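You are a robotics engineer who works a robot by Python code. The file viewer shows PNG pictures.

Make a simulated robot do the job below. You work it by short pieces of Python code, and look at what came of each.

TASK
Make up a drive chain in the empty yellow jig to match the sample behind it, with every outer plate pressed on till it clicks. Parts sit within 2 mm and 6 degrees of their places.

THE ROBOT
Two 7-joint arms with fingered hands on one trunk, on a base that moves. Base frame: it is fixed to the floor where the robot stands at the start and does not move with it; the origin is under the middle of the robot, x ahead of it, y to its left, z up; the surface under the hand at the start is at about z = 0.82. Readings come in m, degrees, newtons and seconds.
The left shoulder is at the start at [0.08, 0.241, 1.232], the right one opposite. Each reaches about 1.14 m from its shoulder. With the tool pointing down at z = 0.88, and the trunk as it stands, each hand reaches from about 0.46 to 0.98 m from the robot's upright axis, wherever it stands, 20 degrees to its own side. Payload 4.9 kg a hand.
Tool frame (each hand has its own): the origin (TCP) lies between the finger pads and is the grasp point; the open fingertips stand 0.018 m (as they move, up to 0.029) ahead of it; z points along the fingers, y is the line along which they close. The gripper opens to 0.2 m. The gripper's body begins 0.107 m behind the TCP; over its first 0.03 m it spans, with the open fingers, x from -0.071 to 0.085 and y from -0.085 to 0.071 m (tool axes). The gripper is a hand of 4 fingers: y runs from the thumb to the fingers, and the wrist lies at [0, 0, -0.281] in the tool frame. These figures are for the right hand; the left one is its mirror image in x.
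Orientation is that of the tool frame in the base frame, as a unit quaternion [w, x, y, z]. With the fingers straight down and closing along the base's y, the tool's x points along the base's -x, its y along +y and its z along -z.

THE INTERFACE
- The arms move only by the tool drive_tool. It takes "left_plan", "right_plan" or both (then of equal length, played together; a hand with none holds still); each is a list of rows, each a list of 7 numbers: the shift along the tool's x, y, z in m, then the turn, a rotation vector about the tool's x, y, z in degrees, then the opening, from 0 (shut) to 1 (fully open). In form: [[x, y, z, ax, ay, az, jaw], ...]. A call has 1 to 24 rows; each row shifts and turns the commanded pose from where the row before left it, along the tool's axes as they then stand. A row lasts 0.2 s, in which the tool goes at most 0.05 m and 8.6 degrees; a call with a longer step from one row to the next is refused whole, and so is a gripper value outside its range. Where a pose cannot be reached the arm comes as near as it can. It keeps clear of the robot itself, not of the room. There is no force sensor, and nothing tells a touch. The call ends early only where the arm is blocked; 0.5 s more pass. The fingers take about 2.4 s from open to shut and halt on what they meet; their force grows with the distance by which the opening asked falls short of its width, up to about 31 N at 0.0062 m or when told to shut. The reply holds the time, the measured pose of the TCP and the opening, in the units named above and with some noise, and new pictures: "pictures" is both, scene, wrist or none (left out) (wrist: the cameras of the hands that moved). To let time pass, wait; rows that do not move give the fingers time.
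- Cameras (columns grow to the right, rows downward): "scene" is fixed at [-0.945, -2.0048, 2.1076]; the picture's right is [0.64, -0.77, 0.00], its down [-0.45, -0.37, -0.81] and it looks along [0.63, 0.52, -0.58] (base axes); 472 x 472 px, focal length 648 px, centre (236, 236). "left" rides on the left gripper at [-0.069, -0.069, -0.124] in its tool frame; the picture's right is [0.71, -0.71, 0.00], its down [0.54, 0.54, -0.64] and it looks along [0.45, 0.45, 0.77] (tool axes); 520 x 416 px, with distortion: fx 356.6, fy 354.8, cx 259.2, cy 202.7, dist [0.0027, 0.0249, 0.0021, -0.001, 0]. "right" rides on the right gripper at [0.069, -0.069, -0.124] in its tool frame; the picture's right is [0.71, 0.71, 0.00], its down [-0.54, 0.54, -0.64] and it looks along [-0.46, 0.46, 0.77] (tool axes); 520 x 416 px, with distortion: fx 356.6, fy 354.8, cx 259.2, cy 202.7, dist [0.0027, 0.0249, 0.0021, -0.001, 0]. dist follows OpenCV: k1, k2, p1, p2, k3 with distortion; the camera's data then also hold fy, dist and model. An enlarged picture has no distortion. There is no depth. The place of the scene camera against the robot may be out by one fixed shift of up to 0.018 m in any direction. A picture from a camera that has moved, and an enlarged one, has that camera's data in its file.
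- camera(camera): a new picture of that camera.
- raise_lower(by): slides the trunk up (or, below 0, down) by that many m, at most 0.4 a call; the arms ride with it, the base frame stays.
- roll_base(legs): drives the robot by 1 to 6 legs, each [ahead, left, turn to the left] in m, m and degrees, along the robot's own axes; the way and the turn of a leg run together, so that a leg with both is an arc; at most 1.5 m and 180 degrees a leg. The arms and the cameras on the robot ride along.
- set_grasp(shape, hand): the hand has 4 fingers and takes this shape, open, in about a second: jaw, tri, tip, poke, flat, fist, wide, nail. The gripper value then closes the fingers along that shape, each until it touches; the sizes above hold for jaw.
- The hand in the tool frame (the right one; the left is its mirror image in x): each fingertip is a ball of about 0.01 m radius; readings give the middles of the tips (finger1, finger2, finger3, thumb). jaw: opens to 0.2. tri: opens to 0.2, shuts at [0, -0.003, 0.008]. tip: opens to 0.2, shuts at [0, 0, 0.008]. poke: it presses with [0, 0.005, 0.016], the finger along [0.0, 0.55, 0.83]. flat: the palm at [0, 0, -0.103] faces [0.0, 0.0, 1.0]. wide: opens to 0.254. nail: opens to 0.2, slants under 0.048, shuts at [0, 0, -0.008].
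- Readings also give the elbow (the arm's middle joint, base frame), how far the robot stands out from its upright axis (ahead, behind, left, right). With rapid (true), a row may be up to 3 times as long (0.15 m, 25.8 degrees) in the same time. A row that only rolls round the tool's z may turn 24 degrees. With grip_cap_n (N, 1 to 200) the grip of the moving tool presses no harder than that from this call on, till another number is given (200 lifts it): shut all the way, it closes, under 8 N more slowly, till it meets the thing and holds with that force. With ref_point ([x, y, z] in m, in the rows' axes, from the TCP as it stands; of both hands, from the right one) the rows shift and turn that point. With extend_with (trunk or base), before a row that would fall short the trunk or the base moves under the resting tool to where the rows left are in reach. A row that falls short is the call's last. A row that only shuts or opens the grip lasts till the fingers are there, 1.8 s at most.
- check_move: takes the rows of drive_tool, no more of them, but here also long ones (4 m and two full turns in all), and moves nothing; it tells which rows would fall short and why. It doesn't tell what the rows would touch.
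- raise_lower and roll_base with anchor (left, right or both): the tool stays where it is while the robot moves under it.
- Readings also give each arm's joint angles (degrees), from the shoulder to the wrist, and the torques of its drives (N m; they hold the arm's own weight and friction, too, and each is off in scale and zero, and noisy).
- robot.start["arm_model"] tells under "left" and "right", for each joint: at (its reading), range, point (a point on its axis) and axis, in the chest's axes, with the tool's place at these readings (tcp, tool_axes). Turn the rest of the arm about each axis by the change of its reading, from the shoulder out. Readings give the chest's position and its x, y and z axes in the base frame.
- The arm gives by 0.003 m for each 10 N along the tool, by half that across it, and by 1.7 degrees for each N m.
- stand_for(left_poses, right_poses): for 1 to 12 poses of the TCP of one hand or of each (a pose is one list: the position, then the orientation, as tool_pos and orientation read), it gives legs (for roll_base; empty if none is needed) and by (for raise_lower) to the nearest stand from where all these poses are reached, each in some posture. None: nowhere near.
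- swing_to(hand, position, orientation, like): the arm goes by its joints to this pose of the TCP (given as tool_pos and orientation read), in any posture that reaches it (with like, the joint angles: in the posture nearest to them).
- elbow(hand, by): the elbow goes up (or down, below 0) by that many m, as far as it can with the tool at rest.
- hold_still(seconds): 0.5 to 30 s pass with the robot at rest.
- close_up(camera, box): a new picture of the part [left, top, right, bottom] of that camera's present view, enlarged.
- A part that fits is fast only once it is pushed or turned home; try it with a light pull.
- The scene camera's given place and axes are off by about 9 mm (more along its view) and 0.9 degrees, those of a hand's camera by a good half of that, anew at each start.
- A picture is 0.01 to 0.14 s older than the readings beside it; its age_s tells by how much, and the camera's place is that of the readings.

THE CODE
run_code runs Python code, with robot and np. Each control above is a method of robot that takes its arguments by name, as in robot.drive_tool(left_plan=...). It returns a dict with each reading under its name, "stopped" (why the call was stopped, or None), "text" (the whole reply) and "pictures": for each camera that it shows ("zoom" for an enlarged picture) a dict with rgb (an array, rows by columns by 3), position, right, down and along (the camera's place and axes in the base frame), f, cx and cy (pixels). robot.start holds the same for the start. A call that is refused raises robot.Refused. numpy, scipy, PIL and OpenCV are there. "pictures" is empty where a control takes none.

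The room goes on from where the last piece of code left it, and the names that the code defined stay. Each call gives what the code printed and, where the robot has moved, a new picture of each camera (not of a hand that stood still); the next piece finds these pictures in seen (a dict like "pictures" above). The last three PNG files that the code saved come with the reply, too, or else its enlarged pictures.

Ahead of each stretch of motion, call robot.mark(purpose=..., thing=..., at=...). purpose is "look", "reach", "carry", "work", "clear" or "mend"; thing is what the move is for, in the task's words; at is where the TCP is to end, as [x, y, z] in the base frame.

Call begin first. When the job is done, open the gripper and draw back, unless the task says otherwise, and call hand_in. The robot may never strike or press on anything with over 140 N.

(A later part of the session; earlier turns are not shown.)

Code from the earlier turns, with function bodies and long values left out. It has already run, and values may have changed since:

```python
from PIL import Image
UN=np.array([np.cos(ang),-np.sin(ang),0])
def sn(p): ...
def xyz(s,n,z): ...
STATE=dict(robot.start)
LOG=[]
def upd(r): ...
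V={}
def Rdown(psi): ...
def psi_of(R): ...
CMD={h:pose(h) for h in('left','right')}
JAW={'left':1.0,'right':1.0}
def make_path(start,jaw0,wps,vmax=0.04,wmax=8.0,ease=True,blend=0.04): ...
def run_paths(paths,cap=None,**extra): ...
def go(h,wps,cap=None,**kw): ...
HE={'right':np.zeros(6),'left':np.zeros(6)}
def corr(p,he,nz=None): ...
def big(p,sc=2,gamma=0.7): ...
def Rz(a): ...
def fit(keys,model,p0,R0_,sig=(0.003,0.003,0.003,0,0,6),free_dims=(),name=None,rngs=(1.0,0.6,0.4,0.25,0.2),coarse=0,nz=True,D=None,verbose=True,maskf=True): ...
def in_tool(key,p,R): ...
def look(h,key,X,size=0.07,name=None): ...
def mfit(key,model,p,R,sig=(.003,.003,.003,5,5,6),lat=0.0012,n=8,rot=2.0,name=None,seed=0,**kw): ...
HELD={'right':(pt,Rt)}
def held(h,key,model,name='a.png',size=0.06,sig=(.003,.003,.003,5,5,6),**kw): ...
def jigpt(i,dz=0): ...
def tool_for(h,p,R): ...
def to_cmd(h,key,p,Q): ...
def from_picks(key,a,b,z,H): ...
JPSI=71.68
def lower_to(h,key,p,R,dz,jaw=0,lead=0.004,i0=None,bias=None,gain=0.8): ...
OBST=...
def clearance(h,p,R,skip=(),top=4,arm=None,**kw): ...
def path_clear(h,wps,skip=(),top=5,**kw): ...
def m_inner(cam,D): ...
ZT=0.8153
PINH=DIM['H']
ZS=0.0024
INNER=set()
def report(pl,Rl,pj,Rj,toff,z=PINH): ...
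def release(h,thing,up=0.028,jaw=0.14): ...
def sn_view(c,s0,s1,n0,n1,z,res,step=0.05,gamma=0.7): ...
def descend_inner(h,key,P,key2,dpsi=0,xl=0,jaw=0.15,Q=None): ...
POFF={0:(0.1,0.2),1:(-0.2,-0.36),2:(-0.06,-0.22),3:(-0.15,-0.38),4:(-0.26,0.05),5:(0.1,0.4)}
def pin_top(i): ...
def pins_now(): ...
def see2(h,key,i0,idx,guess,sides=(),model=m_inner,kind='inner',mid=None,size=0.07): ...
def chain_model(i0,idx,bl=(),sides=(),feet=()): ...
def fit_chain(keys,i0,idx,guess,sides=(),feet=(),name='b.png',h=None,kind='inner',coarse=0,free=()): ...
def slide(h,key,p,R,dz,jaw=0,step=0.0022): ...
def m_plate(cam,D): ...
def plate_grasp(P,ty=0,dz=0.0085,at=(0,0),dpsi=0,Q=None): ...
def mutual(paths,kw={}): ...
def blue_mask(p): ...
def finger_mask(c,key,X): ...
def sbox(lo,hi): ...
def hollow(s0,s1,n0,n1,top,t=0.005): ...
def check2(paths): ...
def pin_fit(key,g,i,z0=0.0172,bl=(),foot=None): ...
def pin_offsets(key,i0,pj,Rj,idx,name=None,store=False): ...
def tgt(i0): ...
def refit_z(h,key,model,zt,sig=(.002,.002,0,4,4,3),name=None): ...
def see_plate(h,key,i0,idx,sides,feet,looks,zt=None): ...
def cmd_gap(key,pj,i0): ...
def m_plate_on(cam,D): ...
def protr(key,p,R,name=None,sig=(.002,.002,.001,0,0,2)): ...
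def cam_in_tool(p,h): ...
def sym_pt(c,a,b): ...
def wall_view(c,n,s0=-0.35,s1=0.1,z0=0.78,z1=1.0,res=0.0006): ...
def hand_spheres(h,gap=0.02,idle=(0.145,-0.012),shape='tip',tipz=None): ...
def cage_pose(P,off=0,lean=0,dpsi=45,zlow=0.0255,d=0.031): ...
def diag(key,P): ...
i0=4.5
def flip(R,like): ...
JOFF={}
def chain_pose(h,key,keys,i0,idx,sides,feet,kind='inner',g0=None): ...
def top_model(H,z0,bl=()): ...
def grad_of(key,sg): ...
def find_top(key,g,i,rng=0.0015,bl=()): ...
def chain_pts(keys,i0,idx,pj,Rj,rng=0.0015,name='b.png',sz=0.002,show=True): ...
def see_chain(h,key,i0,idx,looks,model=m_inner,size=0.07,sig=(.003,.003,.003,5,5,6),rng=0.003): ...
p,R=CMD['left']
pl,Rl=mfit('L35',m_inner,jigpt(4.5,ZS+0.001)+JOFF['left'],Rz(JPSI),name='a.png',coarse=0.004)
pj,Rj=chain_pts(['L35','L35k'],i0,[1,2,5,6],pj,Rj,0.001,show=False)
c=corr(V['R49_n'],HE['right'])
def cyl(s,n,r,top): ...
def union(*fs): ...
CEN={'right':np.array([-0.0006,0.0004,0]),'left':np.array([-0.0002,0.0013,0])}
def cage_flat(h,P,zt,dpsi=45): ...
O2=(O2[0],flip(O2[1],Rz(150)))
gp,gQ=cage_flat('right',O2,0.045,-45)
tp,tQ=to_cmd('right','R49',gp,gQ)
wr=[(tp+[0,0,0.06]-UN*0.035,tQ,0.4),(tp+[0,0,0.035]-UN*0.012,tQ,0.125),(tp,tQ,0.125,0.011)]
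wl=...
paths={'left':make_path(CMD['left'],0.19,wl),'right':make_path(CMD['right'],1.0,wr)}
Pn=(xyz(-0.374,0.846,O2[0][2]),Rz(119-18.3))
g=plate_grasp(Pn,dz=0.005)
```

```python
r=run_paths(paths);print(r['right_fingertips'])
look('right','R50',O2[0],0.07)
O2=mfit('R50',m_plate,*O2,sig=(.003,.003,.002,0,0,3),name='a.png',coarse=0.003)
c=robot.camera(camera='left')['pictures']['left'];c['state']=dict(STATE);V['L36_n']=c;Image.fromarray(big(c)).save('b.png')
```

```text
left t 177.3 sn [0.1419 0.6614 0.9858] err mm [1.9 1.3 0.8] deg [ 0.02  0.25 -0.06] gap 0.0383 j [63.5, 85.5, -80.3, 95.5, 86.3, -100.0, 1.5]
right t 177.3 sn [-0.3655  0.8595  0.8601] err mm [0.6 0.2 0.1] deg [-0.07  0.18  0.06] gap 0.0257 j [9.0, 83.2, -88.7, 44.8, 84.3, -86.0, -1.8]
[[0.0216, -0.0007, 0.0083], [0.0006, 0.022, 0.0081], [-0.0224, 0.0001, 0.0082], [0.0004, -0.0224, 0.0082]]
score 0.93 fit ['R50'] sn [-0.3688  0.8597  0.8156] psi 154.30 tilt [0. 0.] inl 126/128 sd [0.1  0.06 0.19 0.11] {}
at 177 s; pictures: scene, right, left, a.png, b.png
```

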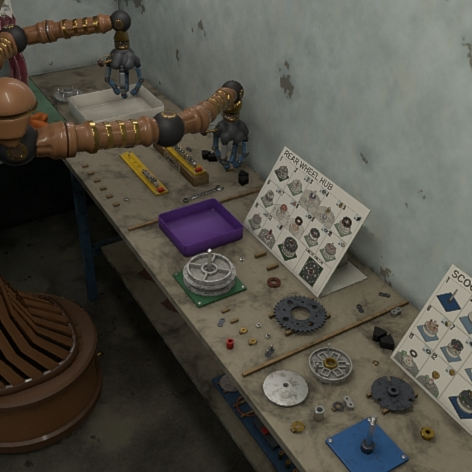

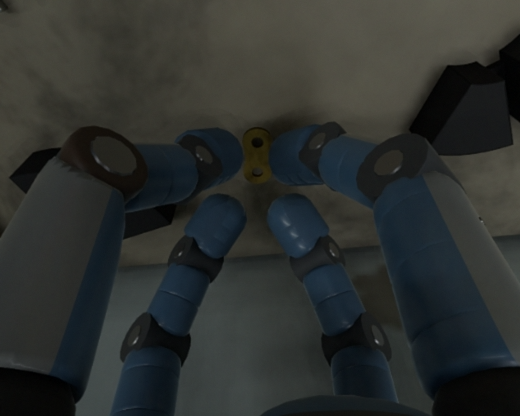

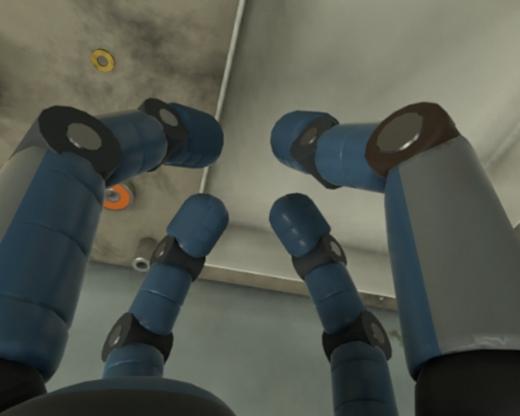

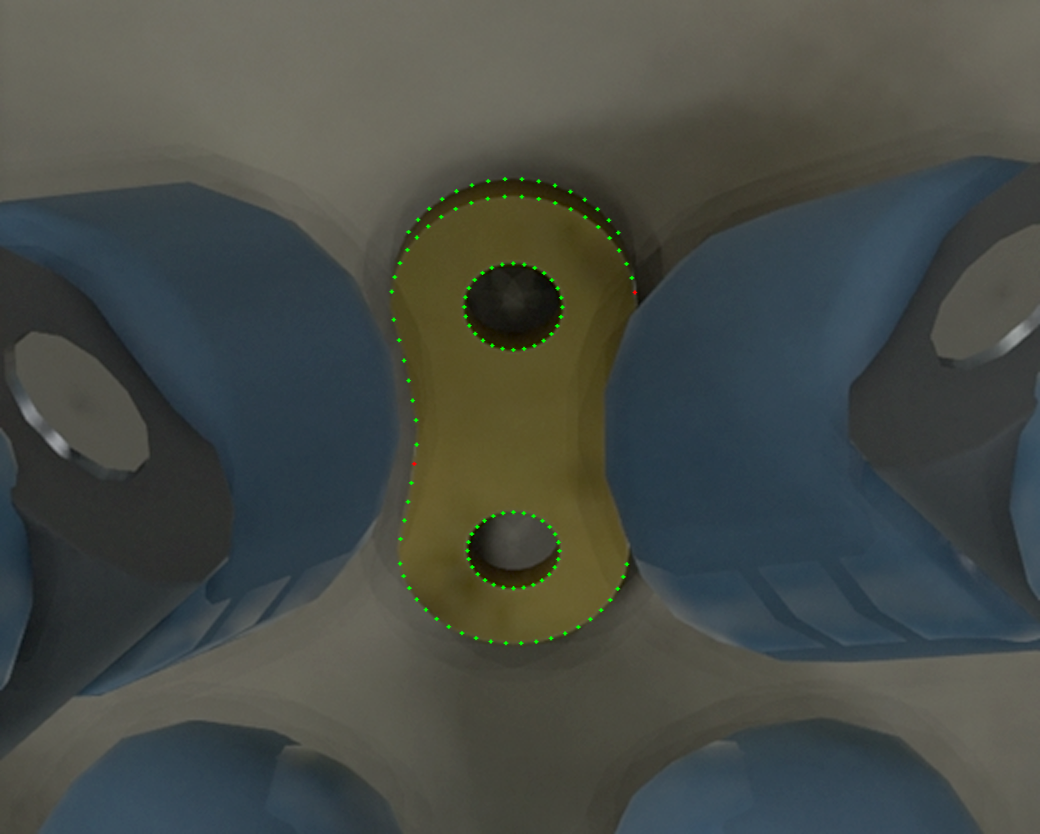

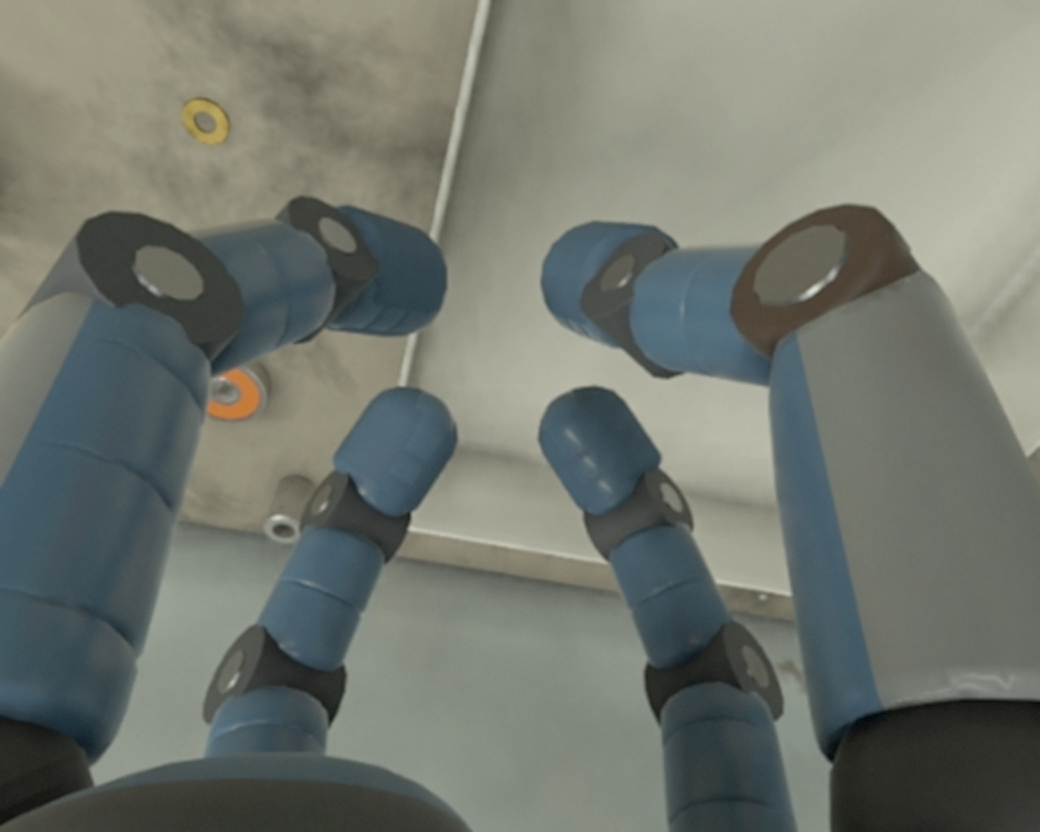

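```python
gp,gQ=cage_flat('right',O2,0.0233,-45);tp,tQ=to_cmd('right','R50',gp,gQ)
r=go('right',[(tp+[0,0,0.008],tQ,0.125,0.006),(tp,tQ,0.125,0.004)]);print(r['right_fingertips'],r['right_joint torques'],LOG[-2].get('right_joint torques'))
look('right','R51',O2[0],0.07)
O2=mfit('R51',m_plate,*O2,sig=(.003,.003,.002,0,0,3),name='a.png',coarse=0.003);HELD['right']=in_tool('R51',*O2);print(HELD['right'][0]*1e3)
```

```text
right t 179.4 sn [-0.3662  0.8591  0.8396] err mm [ 0.1 -0.2  0.4] deg [-0.12 -0.06  0.26] gap 0.0249 j [8.9, 81.7, -88.7, 44.4, 83.1, -84.3, -2.0]
[[0.0216, -0.0007, 0.0083], [0.0006, 0.022, 0.0081], [-0.0224, 0.0001, 0.0082], [0.0007, -0.022, 0.0084]] [0.16, 47.52, 9.25, 5.19, 0.05, 0.03, -0.07] [-1.38, 48.3, 8.97, 3.88, 0.34, -0.13, -0.18]
score 0.92 fit ['R51'] sn [-0.3681  0.8596  0.8158] psi 154.46 tilt [0. 0.] inl 116/119 sd [0.11 0.05 0.17 0.12] {}
[-0.09625638 -0.79711727 23.67048172]
at 179 s; pictures: scene, right, a.png
```

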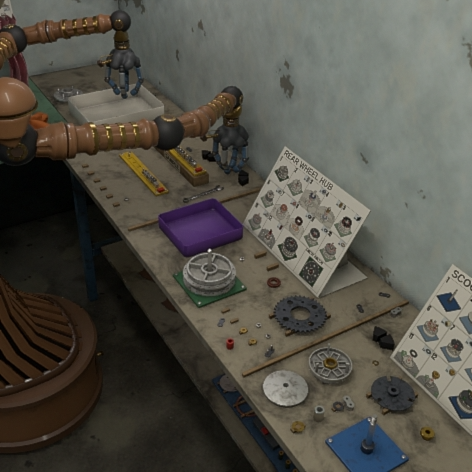

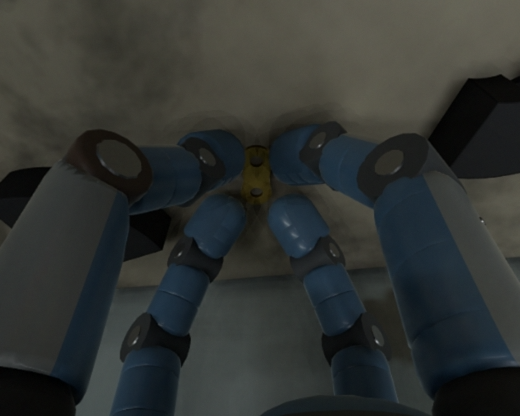

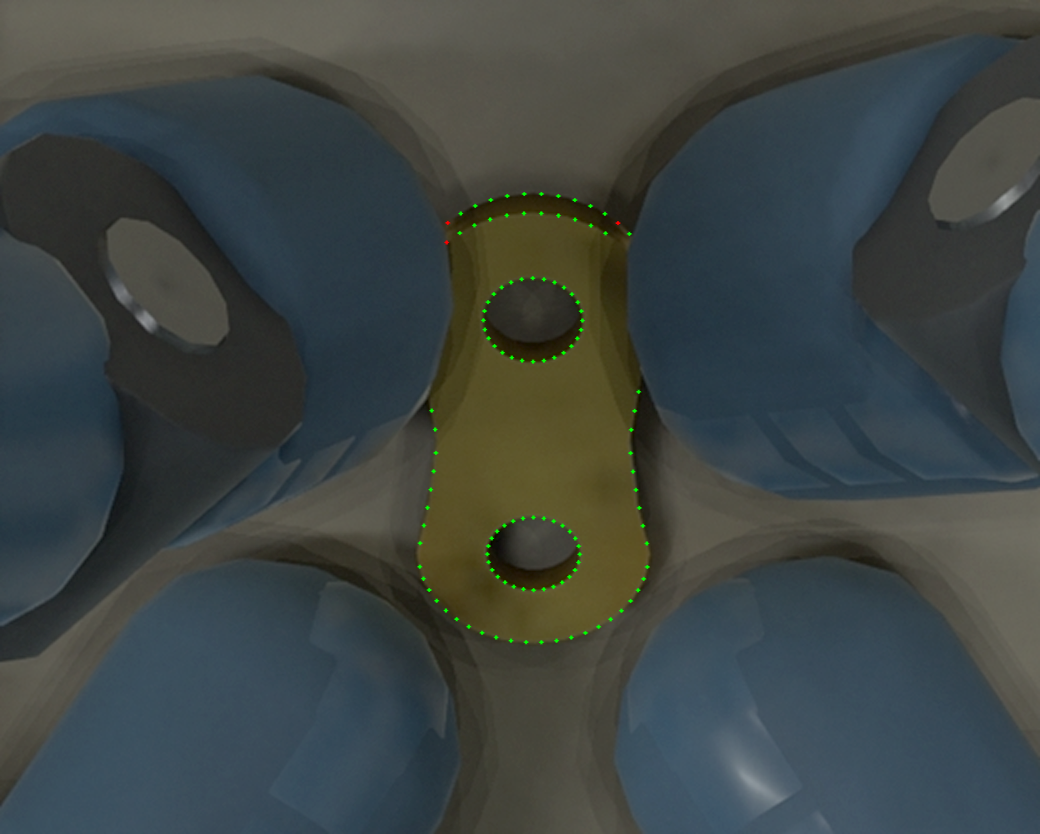

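```python
p,R=CMD['right'];p0=p-[0,0,0.0006]
d=xyz(-0.372,0.843,0)-O2[0]*[1,1,0];R1=Rz(-54)@R
robot.mark(purpose='work',thing='turn the brass plate so the nails can take it',at=list(p0+d))
path=[(p0,R,0.085)]*3+make_path((p0,R),0.085,[(p0+d,R1,0.085)],wmax=7.0)
r=run_paths({'right':path},cap=2);print(r['right_fingertips'],r['right_joint torques'])
P=held('right','R52',m_plate,size=0.07,sig=(.003,.003,.002,0,0,8),coarse=0.003);print('rel angle',psi_of(P[1])+18.3)
```

```text
right t 182.7 sn [-0.3685  0.8428  0.839 ] err mm [0.9 1.2 0.4] deg [ 0.07  0.03 -0.09] gap 0.0175 j [12.1, 80.7, -87.9, 51.2, 81.1, -85.4, 55.6]
[[0.0182, -0.0004, 0.0084], [0.0003, 0.0178, 0.0084], [-0.0187, -0.0001, 0.0077], [0.0003, -0.0185, 0.0078]] [-0.75, 44.34, 9.07, 4.37, 0.4, -0.23, -0.09]
score 0.23 fit ['R52'] sn [-0.3728  0.8444  0.8126] psi 100.83 tilt [ 0.1 -0. ] inl 31/48 sd [0.12 0.41 0.58 0.45] {}
in tool mm [-0.22 -0.49 25.29] yaw -45.4 up [-0.003  0.004 -1.   ] pin a top [-6.96  6.39  4.02]
rel angle 119.13445771307792
at 183 s; pictures: scene, right, a.png
```

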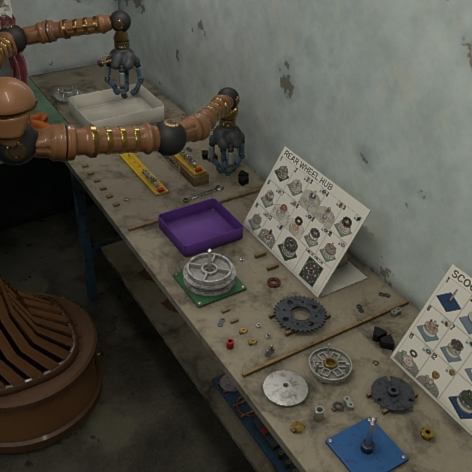

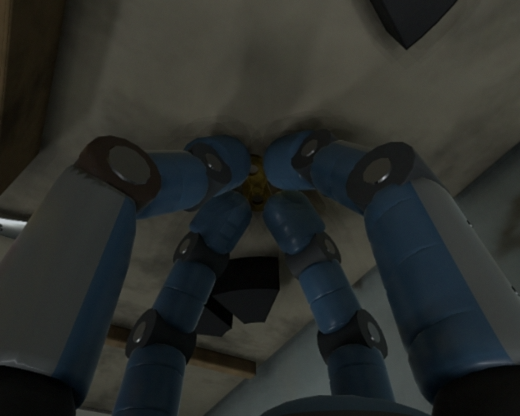

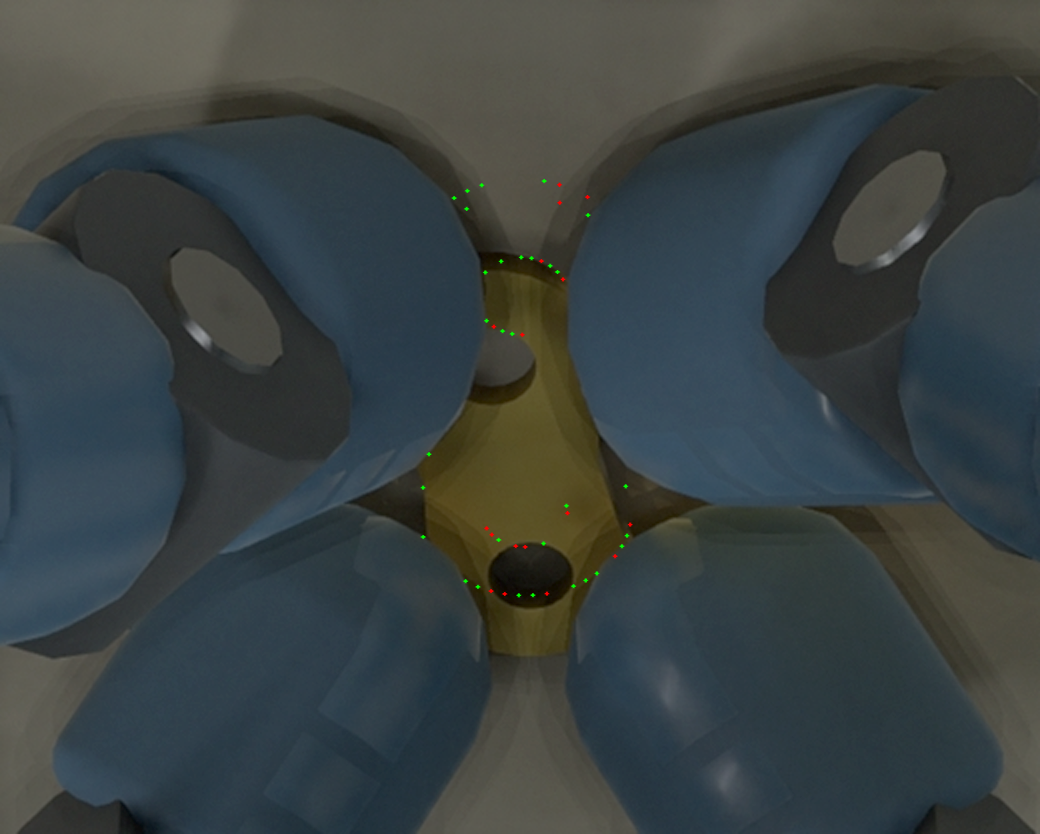

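```python
P=from_picks('R52',(530,574),(495,368),0.8150,0.0024)
P=fit('R52',m_plate,*P,sig=(.002,.002,.001,0,0,3),name='a.png',rngs=(0.5,0.3,0.2));print('rel',psi_of(P[1])+18.3,sn(P[0]))
for a in(127,123,119,116):
    g=plate_grasp((P[0],Rz(a-18.3)),dz=0.005)
    print(a,clearance('right',*g,gap=0.026,shape='nail',top=6),'|',clearance('right',*g,gap=0.008,shape='nail',idle=(0.124,-0.01),top=4))
```

```text
pitch 0.018662020171742604
fit ['R52'] sn [-0.3771  0.8458  0.8146] psi 108.71 tilt [0. 0.] inl 69/71 sd [0.05 0.22 0.29 0.18] {}
rel 127.01354337314552 [-0.37710597  0.84575247  0.81456125]
127 table -1 sample 0 wall 2 sample chain 17 rubber2 26 strip 36 | table -1 rubber2 9 sample 13 wall 14
123 table -1 sample 9 wall 10 rubber2 21 sample chain 26 strip 30 | table -1 rubber2 8 sample 20 wall 21
119 table -1 rubber2 15 sample 17 wall 19 rubber1 22 strip 25 | table -1 rubber2 2 rubber1 15 sample 27
116 table -1 rubber2 11 rubber1 15 sample 20 wall 21 strip 21 | rubber2 -2 table -1 rubber1 9 sample 27
at 183 s; pictures: a.png
```

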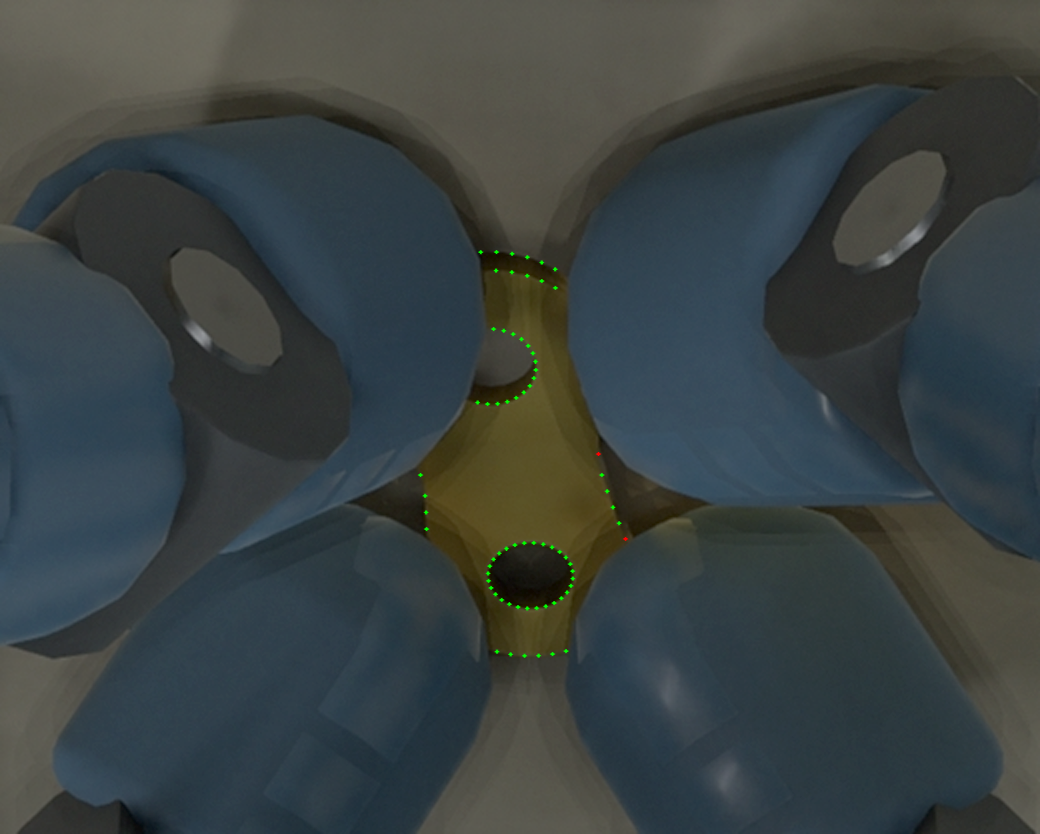

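```python
p,R=CMD['right'];R1=Rz(-6)@R;hv=xyz(-0.375,0.828,0.928);Qh=Rdown(102.7)
print(clearance('right',hv,Qh,gap=0.2,shape='nail'))
run_paths({'right':[(p,Rz(-3)@R,0.085),(p,R1,0.085),(p,R1,0.085)]})
robot.mark(purpose='reach',thing='brass outer plate',at=list(P[0]+[0,0,0.005]))
wr=[(p+[0,0,0.014],R1,0.14,0.007),(hv,Qh,0.6,0.025)];print(path_clear('right',wr,shape='jaw'))
go('right',wr)
r=upd(robot.set_grasp(shape='nail',hand='right'));JAW['right']=1.0
look('right','R53',P[0],0.07)
O2=mfit('R53',m_plate,P[0],Rz(-6)@P[1],sig=(.003,.003,.001,0,0,4),name='a.png',coarse=0.004);print(psi_of(O2[1])+18.3)
```

```text
wall 7 sample chain 32 sample 45 wrench 85
right t 183.8 sn [-0.369   0.8406  0.8396] err mm [-1.4  1.4  1. ] deg [ 0.03  0.12 -0.09] gap 0.0173 j [12.1, 80.5, -87.4, 51.4, 80.6, -85.8, 61.7]
11 rows; wall 18 rubber2 26 sample 30 sample chain 32 rubber1 37
right t 186.5 sn [-0.3734  0.828   0.928 ] err mm [0.5 1.5 0. ] deg [0.   0.   0.12] gap 0.1049 j [15.7, 87.1, -87.2, 59.0, 85.9, -90.6, 12.1]
score 0.94 fit ['R53'] sn [-0.3755  0.8415  0.8155] psi 103.50 tilt [0. 0.] inl 149/149 sd [0.1  0.06 0.24 0.1 ] {}
121.80072241076282
at 187 s; pictures: scene, right, a.png
```

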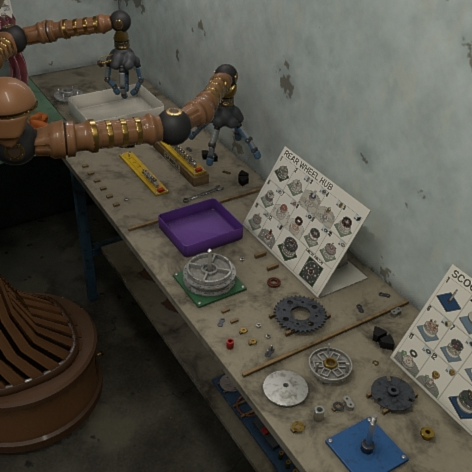

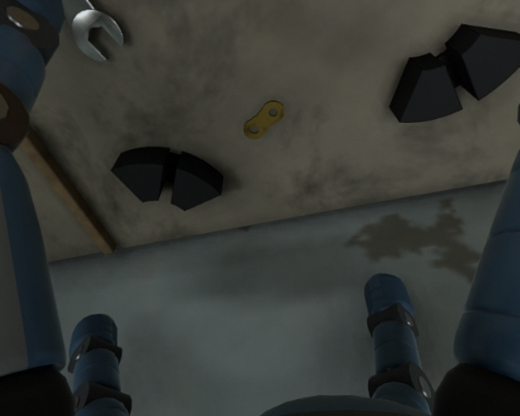

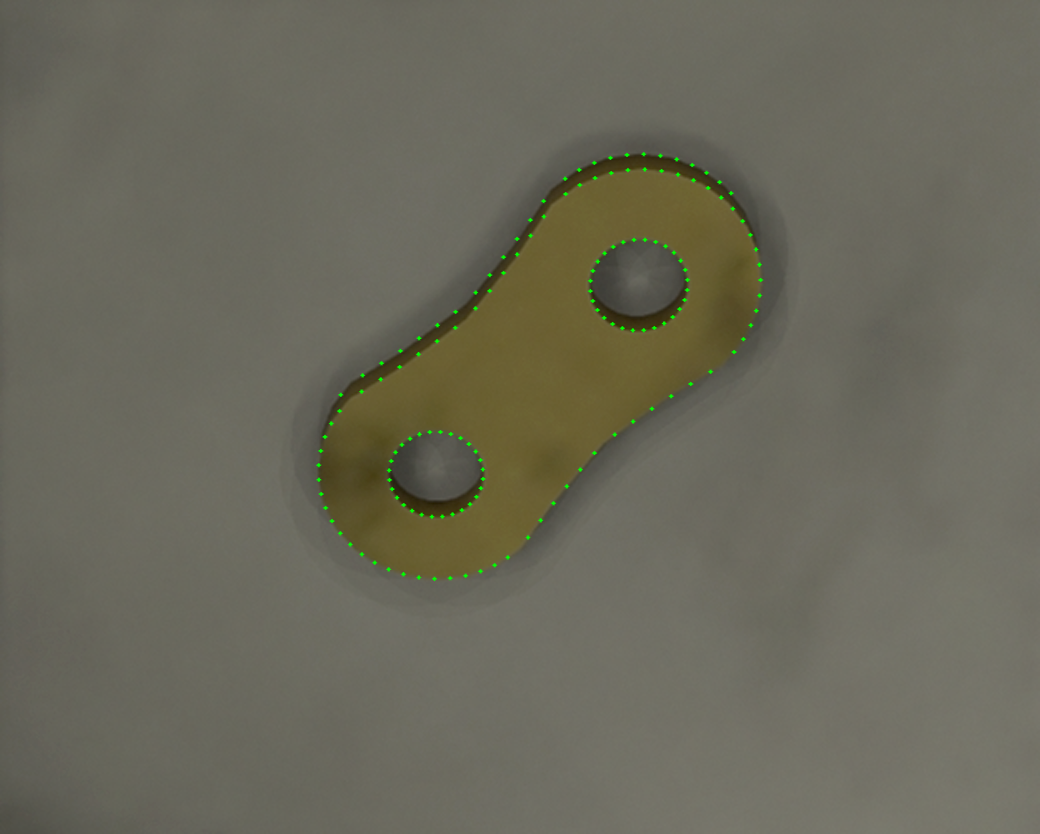

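```python
gp,gQ=plate_grasp(O2,dz=0.015,at=(-0.0006,0.0003),dpsi=-1.5);tp,tQ=to_cmd('right','R53',gp,gQ)
wr=[(np.r_[(0.5*tp+0.5*CMD['right'][0])[:2],0.92],tQ,0.42),(np.r_[tp[:2],0.89],tQ,0.13),(tp+[0,0,0.015],tQ,0.13,0.015),(tp,tQ,0.13,0.008)]
print(path_clear('right',wr,shape='nail'),'|',clearance('right',gp-[0,0,0.01],gQ,gap=0.026,shape='nail',top=6))
r=go('right',wr);print(r['right_fingertips'])
look('right','R54',O2[0],0.07)
O2=mfit('R54',m_plate,*O2,sig=(.003,.003,.002,0,0,3),name='a.png',coarse=0.003);print(in_tool('R54',*O2)[0]*1e3)
```

```text
17 rows; wall 9 sample 10 rubber2 18 sample chain 27 rubber1 31 | table 0 sample 10 rubber2 13 wall 21 sample chain 27 strip 29
right t 191.5 sn [-0.3742  0.8393  0.8312] err mm [-1.5  0.5  0.5] deg [-0.19  0.41  0.19] gap 0.0256 j [12.5, 80.6, -89.1, 51.4, 81.9, -84.7, 8.7]
[[0.145, 0.0001, -0.0133], [0.0003, 0.022, -0.008], [-0.1461, 0.0007, -0.0137], [0.0002, -0.0233, -0.0076]]
score 0.93 fit ['R54'] sn [-0.3753  0.8423  0.8164] psi 103.52 tilt [0. 0.] inl 141/141 sd [0.1  0.06 0.16 0.11] {}
[-0.64344197  1.47277758 15.7902804 ]
at 192 s; pictures: scene, right, a.png
```

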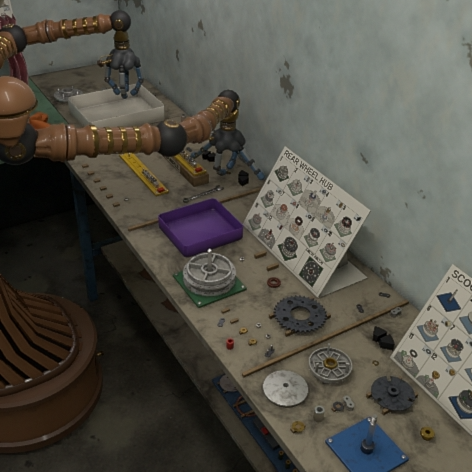

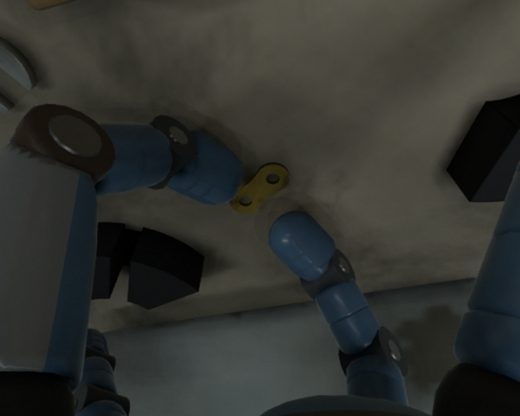

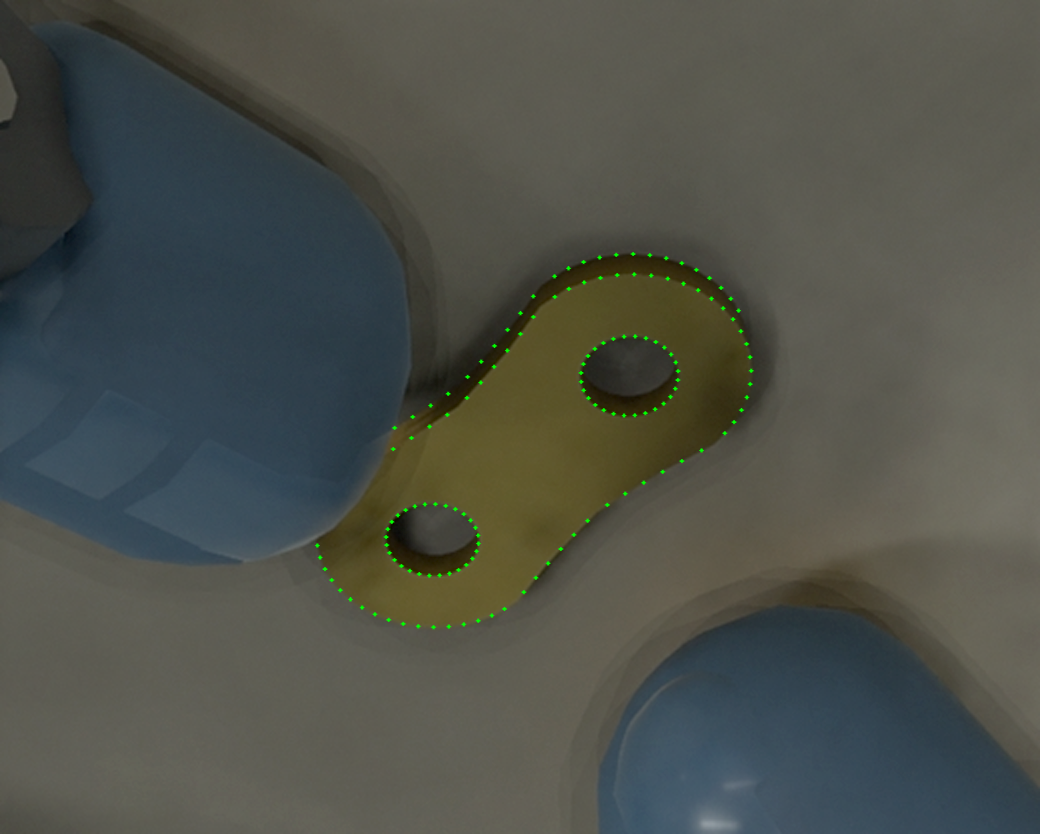

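```python
def nail_down(h,key,P,key2,ty=0,dpsi=0,Q=None,dz=0.0038,jaw=0.13):
    gp,gQ=plate_grasp(P,ty=ty,dz=dz,at=CEN[h][:2],dpsi=dpsi,Q=Q);tp,tQ=to_cmd(h,key,gp,gQ);z0=CMD[h][0][2]
    n=max(3,int(np.ceil((z0-tp[2])/0.004))+1);fr=1-(1-np.arange(1,n+1)/n)**1.5
    r=run_paths({h:[(np.r_[tp[:2],z0+(tp[2]-z0)*k],tQ,jaw) for k in fr]});print(r[h+'_fingertips'])
    look(h,key2,P[0],0.07);P=mfit(key2,m_plate,*P,sig=(.003,.003,.002,0,0,3),name='a.png',coarse=0.003);HELD[h]=in_tool(key2,*P);print('in tool',np.round(HELD[h][0]*1e3,2));return P
def nail_shut(h,key,to,up=(0.008,0.016,0.024),wait=7,thing='outer plate'):
    p,R=CMD[h];r=run_paths({h:[(p,R,0)]*wait},cap=5);print(r[h+'_fingertips'])
    f=np.array(r[h+'_fingertips'])
    if f[1,1]-f[3,1]>0.0305: r=run_paths({h:[(p,R,0)]*3});print(r[h+'_fingertips'])
    robot.mark(purpose='carry',thing=thing,at=list(to))
    r=run_paths({h:[(p+[0,0,z],R,0) for z in up]});print(r[h+'_fingertips'])
    HELD[h]=(HELD[h][0]+[0,0,0.0006],HELD[h][1]);return held(h,key,m_plate,sig=(.002,.002,.002,4,4,3),name='b.png')
O2=nail_down('right','R54',O2,'R55',dpsi=-1.5)
if abs(HELD['right'][0][2]-0.0052)<0.0006 and np.abs(HELD['right'][0][:2]-CEN['right'][:2]).max()<0.0016:
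    P=nail_shut('right','R56',jigpt(3.5,0.03),thing='brass outer plate')
```

```text
right t 192.6 sn [-0.3737  0.8413  0.8203] err mm [-0.6  0.3  1.6] deg [ 0.14  0.11 -0.05] gap 0.0267 j [12.2, 79.7, -88.9, 50.5, 81.4, -83.8, 8.6]
[[0.1443, -0.0005, -0.0111], [0.0001, 0.0225, -0.0075], [-0.1461, 0.0007, -0.0137], [0.0002, -0.0233, -0.0076]]
score 0.93 fit ['R55'] sn [-0.3754  0.8426  0.8165] psi 103.59 tilt [0. 0.] inl 146/148 sd [0.1  0.06 0.14 0.11] {}
in tool [ 0.21 -0.21  5.33]
right t 194.5 sn [-0.3742  0.8419  0.8221] err mm [-0.2 -0.4  3.4] deg [ 0.07  0.02 -0.05] gap 0.0085 j [12.3, 79.8, -88.9, 50.6, 81.4, -83.8, 8.7]
[[0.1366, -0.0001, -0.0052], [-0.0004, 0.0147, -0.0075], [-0.1364, -0.0006, -0.0061], [0.0004, -0.0139, -0.0072]]
right t 195.6 sn [-0.3735  0.8405  0.8446] err mm [-1.3  0.7  1.9] deg [ 0.07  0.02 -0.21] gap 0.0085 j [12.9, 81.0, -87.9, 52.2, 81.4, -85.6, 9.6]
[[0.1229, -0.0006, 0.0029], [-0.0004, 0.0147, -0.0075], [-0.1204, -0.0001, 0.0038], [0.0004, -0.0139, -0.0072]]
score 0.82 fit ['R56'] sn [-0.3749  0.8426  0.8372] psi 101.95 tilt [ 0.2 -0.3] inl 94/101 sd [0.33 0.2  0.46 0.33 0.58 0.36] {}
in tool mm [-0.14  0.19  5.68] yaw -0.2 up [-0.003 -0.002 -1.   ] pin a top [ -9.74   0.2  -15.6 ]
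at 196 s; pictures: scene, right, a.png, b.png
```

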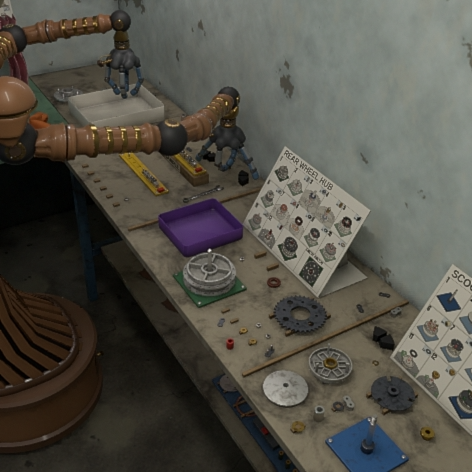

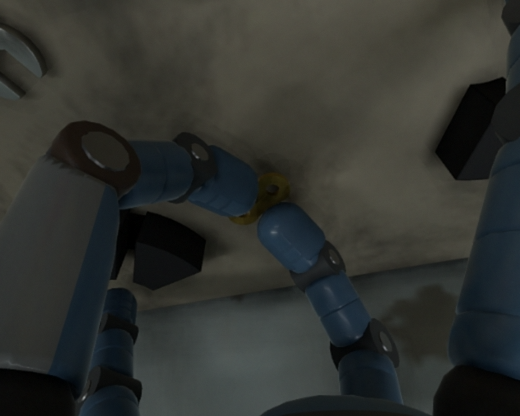

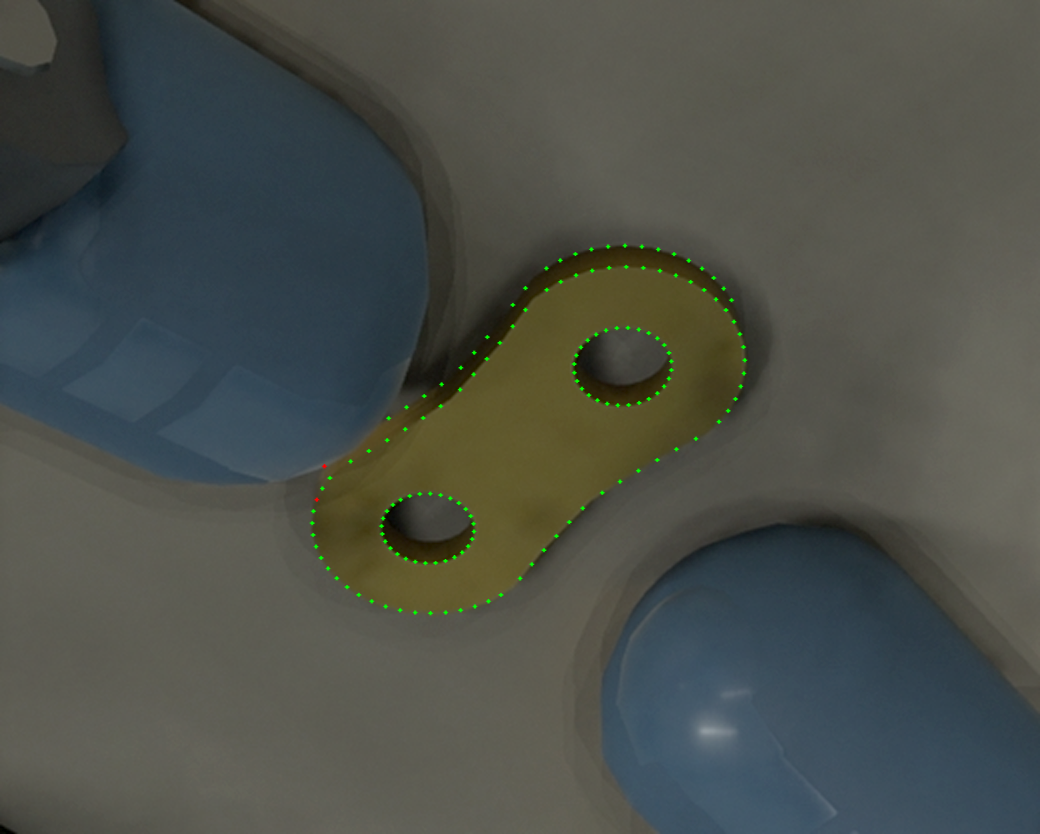

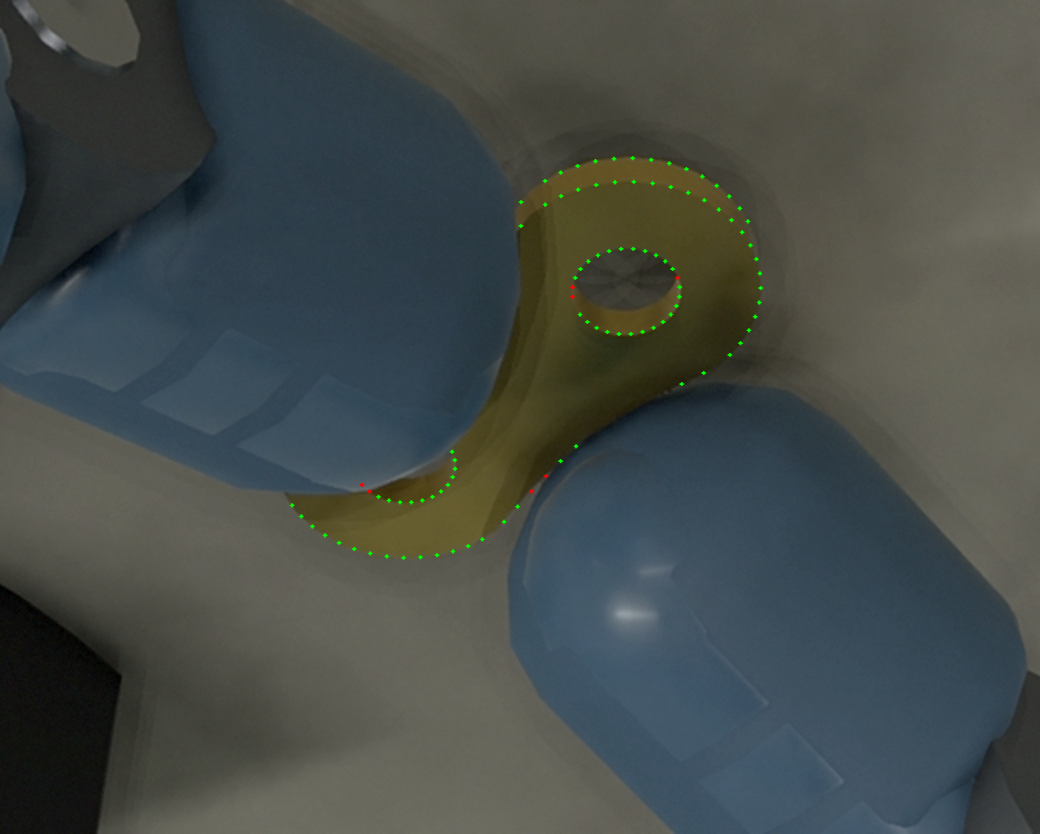

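```python
i0=3.5;toff,tyaw=tgt(i0);print(toff,tyaw)
JOFF['right']=xyz(0.0008,-0.0003,0)
tp,tQ=tool_for('right',jigpt(i0,PINH+0.009)+Rz(JPSI)@toff+xyz(0.001,0,0),Rz(JPSI+tyaw))
p,R=CMD['right']
wr=[(p+[0,0,0.075]-UN*0.008,R,0,0.018),(xyz(-0.335,0.70,0.93),Rdown(85),0,0.03),(tp+[0,0,0.045]+UN*0.02,tQ,0,0.03),(tp,tQ,0,0.016)]
paths={'right':make_path(CMD['right'],0,wr)}
print(path_clear('right',wr,shape='nail',idle=(0.121,0.004)),mutual(paths));txt=check2(paths);print(txt)
```

```text
[-5.45477076e-05 -3.01441466e-04  0.00000000e+00] 1.5415350504432395
18 rows; jig pins 4 rubber2 5 jig 13 sample chain 18 sample 20 0.1573416592737898
every row is in reach
right fingertips at the last pose, as now bent (base frame): [[0.476, -0.334, 0.858], [0.454, -0.456, 0.869], [0.404, -0.567, 0.858], [0.426, -0.447, 0.87]]
at 196 s; pictures: scene
```

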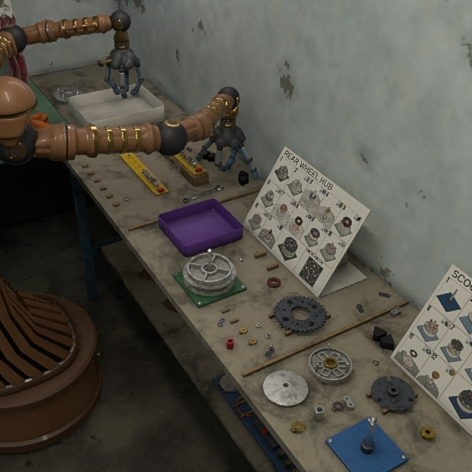

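```python
r=run_paths(paths);print(r['right_fingertips'])
PS=dict(model=m_plate,size=0.06,sig=(.002,.002,.002,4,4,3))
pl,Rl,pj,Rj=see_chain('right','R57',i0,[0,1,2,4,5,6],[(5.2,0.06),(1,0.06)],**PS)
```

```text
right t 199.7 sn [-0.2884  0.5592  0.8604] err mm [ 0.4  2.7 -0.3] deg [0.02 0.04 0.19] gap 0.0081 j [25.0, 79.3, -92.9, 108.2, 78.8, -90.7, 82.0]
[[0.122, 0.0006, 0.0039], [0.0001, 0.0154, -0.0078], [-0.1204, -0.0001, 0.0038], [0.0004, -0.0139, -0.0072]]
score 0.81 fit ['R57'] sn [-0.2915  0.5595  0.8556] psi 73.03 tilt [-0.5 -0.4] inl 96/99 sd [0.22 0.38 0.52 0.51 0.59 0.36] {}
in tool mm [-0.23  0.37  5.91] yaw 0.2 up [ 0.004 -0.011 -1.   ] pin a top [ -9.68   0.09 -15.43]
pins [(0, (0.33, 0.18), 4.8), (1, (-0.14, -0.16), 6.1), (2, (-0.13, -0.15), 9.5), (4, (1.97, 2.24), 3.3), (5, (-0.13, -0.02), 2.6), (6, (0.01, -0.03), 4.9)]
pins [(0, (0.35, 0.19), 1.7), (1, (-0.16, -0.17), 2.5), (2, (-0.15, -0.16), 2.9), (4, (0.6, 1.04), 1.7), (5, (-0.12, -0.02), 1.7), (6, (0.02, -0.03), 2.1)]
held minus target mm [1.32 0.86 9.62] yaw -0.18
jig [-0.2928  0.5601  0.8246] 71.67 tilt [-0.5 -0.4] offset [ 0.4  -1.06  0.84]
at 200 s; pictures: scene, right, a.png, b.png
```

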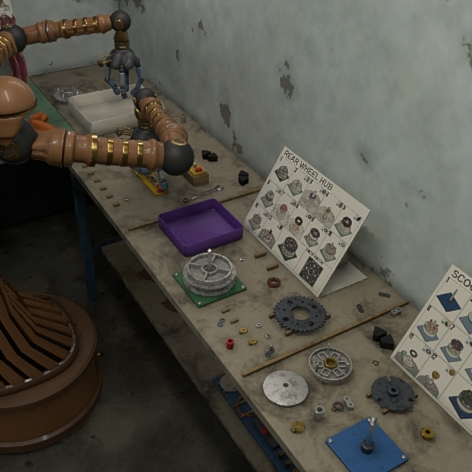

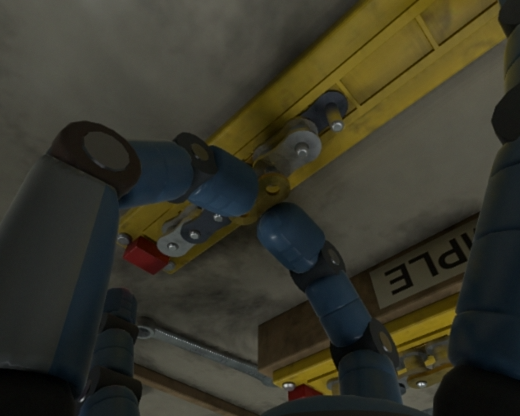

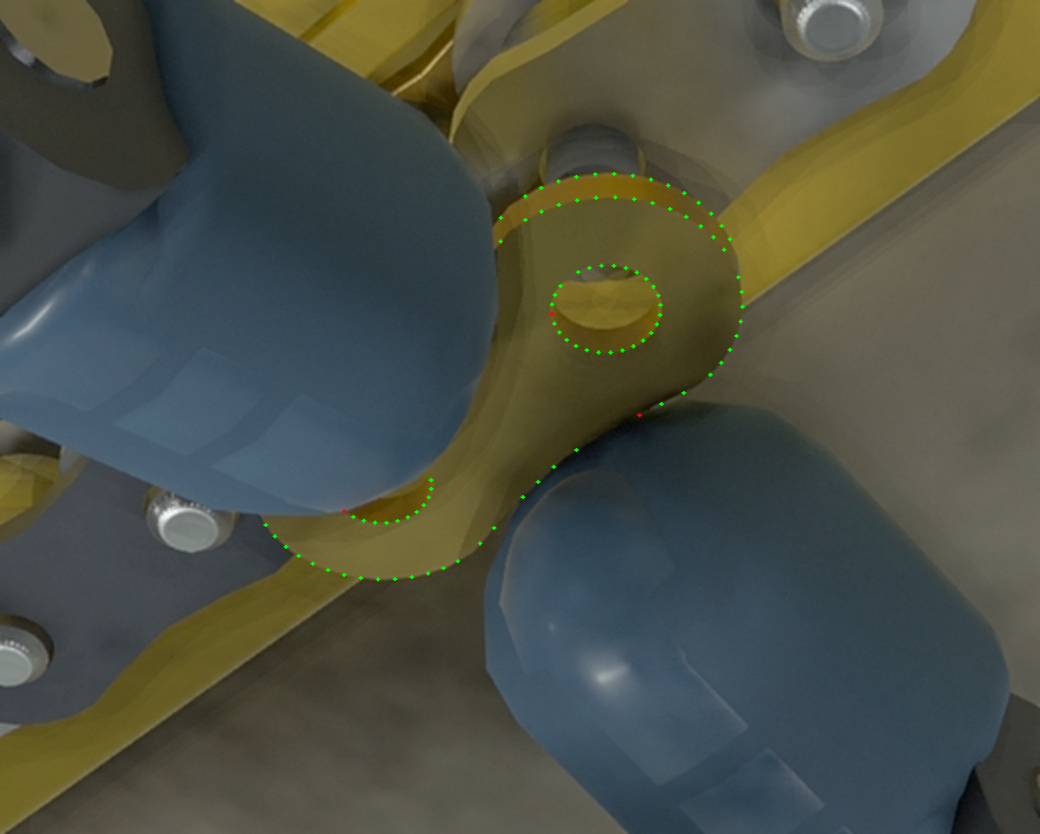

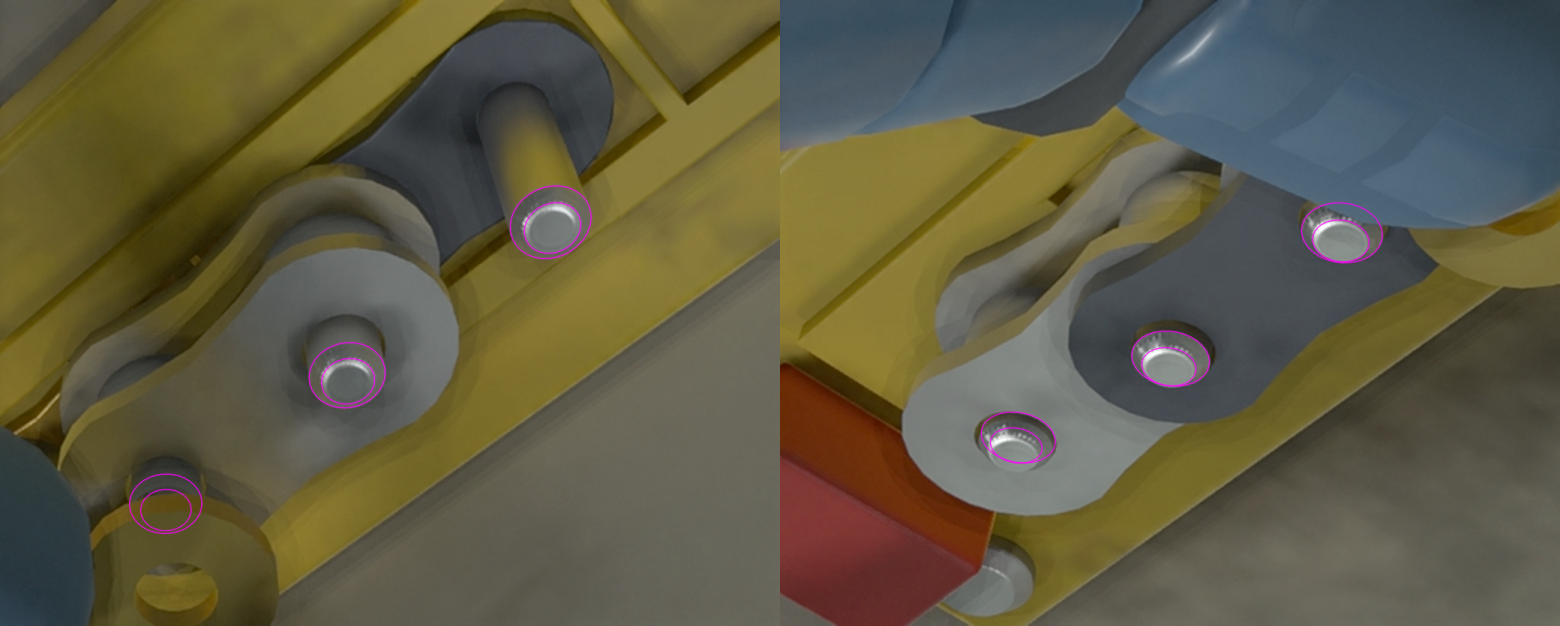

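```python
pj,Rj=chain_pts(['R57k','R57m'],i0,[1,2,5,6],pj,Rj,0.001,show=False);report(pl,Rl,pj,Rj@Rz(tyaw),toff)
lower_to('right','R57',pj+Rj@toff,Rj@Rz(tyaw),PINH+0.0012)
pl,Rl,pj,Rj=see_chain('right','R58',i0,[1,2,5,6],[(5.2,0.06),(1.2,0.06)],**PS)
```

```text
pins [(1, (0.02, 0.0), 2.5), (2, (-0.02, -0.02), 2.9), (5, (-0.06, 0.06), 1.7), (6, (0.05, -0.04), 2.1)]
held minus target mm [1.27 0.79 9.33] yaw -0.25
right t 201.4 sn [-0.2922  0.5582  0.8528] err mm [-2.1  0.9  0.2] deg [ 0.12 -0.17 -0.06] gap 0.0081 j [25.6, 78.5, -93.3, 108.0, 78.3, -90.0, 81.3]
score 0.82 fit ['R58'] sn [-0.2931  0.5605  0.8479] psi 73.08 tilt [0.4 0.1] inl 97/101 sd [0.2  0.35 0.49 0.45 0.5  0.32] {}
in tool mm [-0.08  0.21  5.66] yaw 0.1 up [ 0.    -0.005 -1.   ] pin a top [ -9.6    0.09 -15.65]
pins [(1, (-0.03, -0.03), 6.0), (2, (0.01, -0.01), 7.3), (5, (1.18, 2.01), 3.4), (6, (-0.28, -0.18), 5.6)]
pins [(1, (-0.05, -0.03), 2.5), (2, (0.03, -0.01), 2.3), (5, (0.27, 1.12), 1.7), (6, (-0.17, -0.17), 2.2)]
held minus target mm [-0.51 -0.27  1.73] yaw -0.20
jig [-0.2926  0.5599  0.8248] 71.73 tilt [0.4 0.1] offset [-0.3  -0.57  0.83]
at 201 s; pictures: scene, right, a.png, b.png
```

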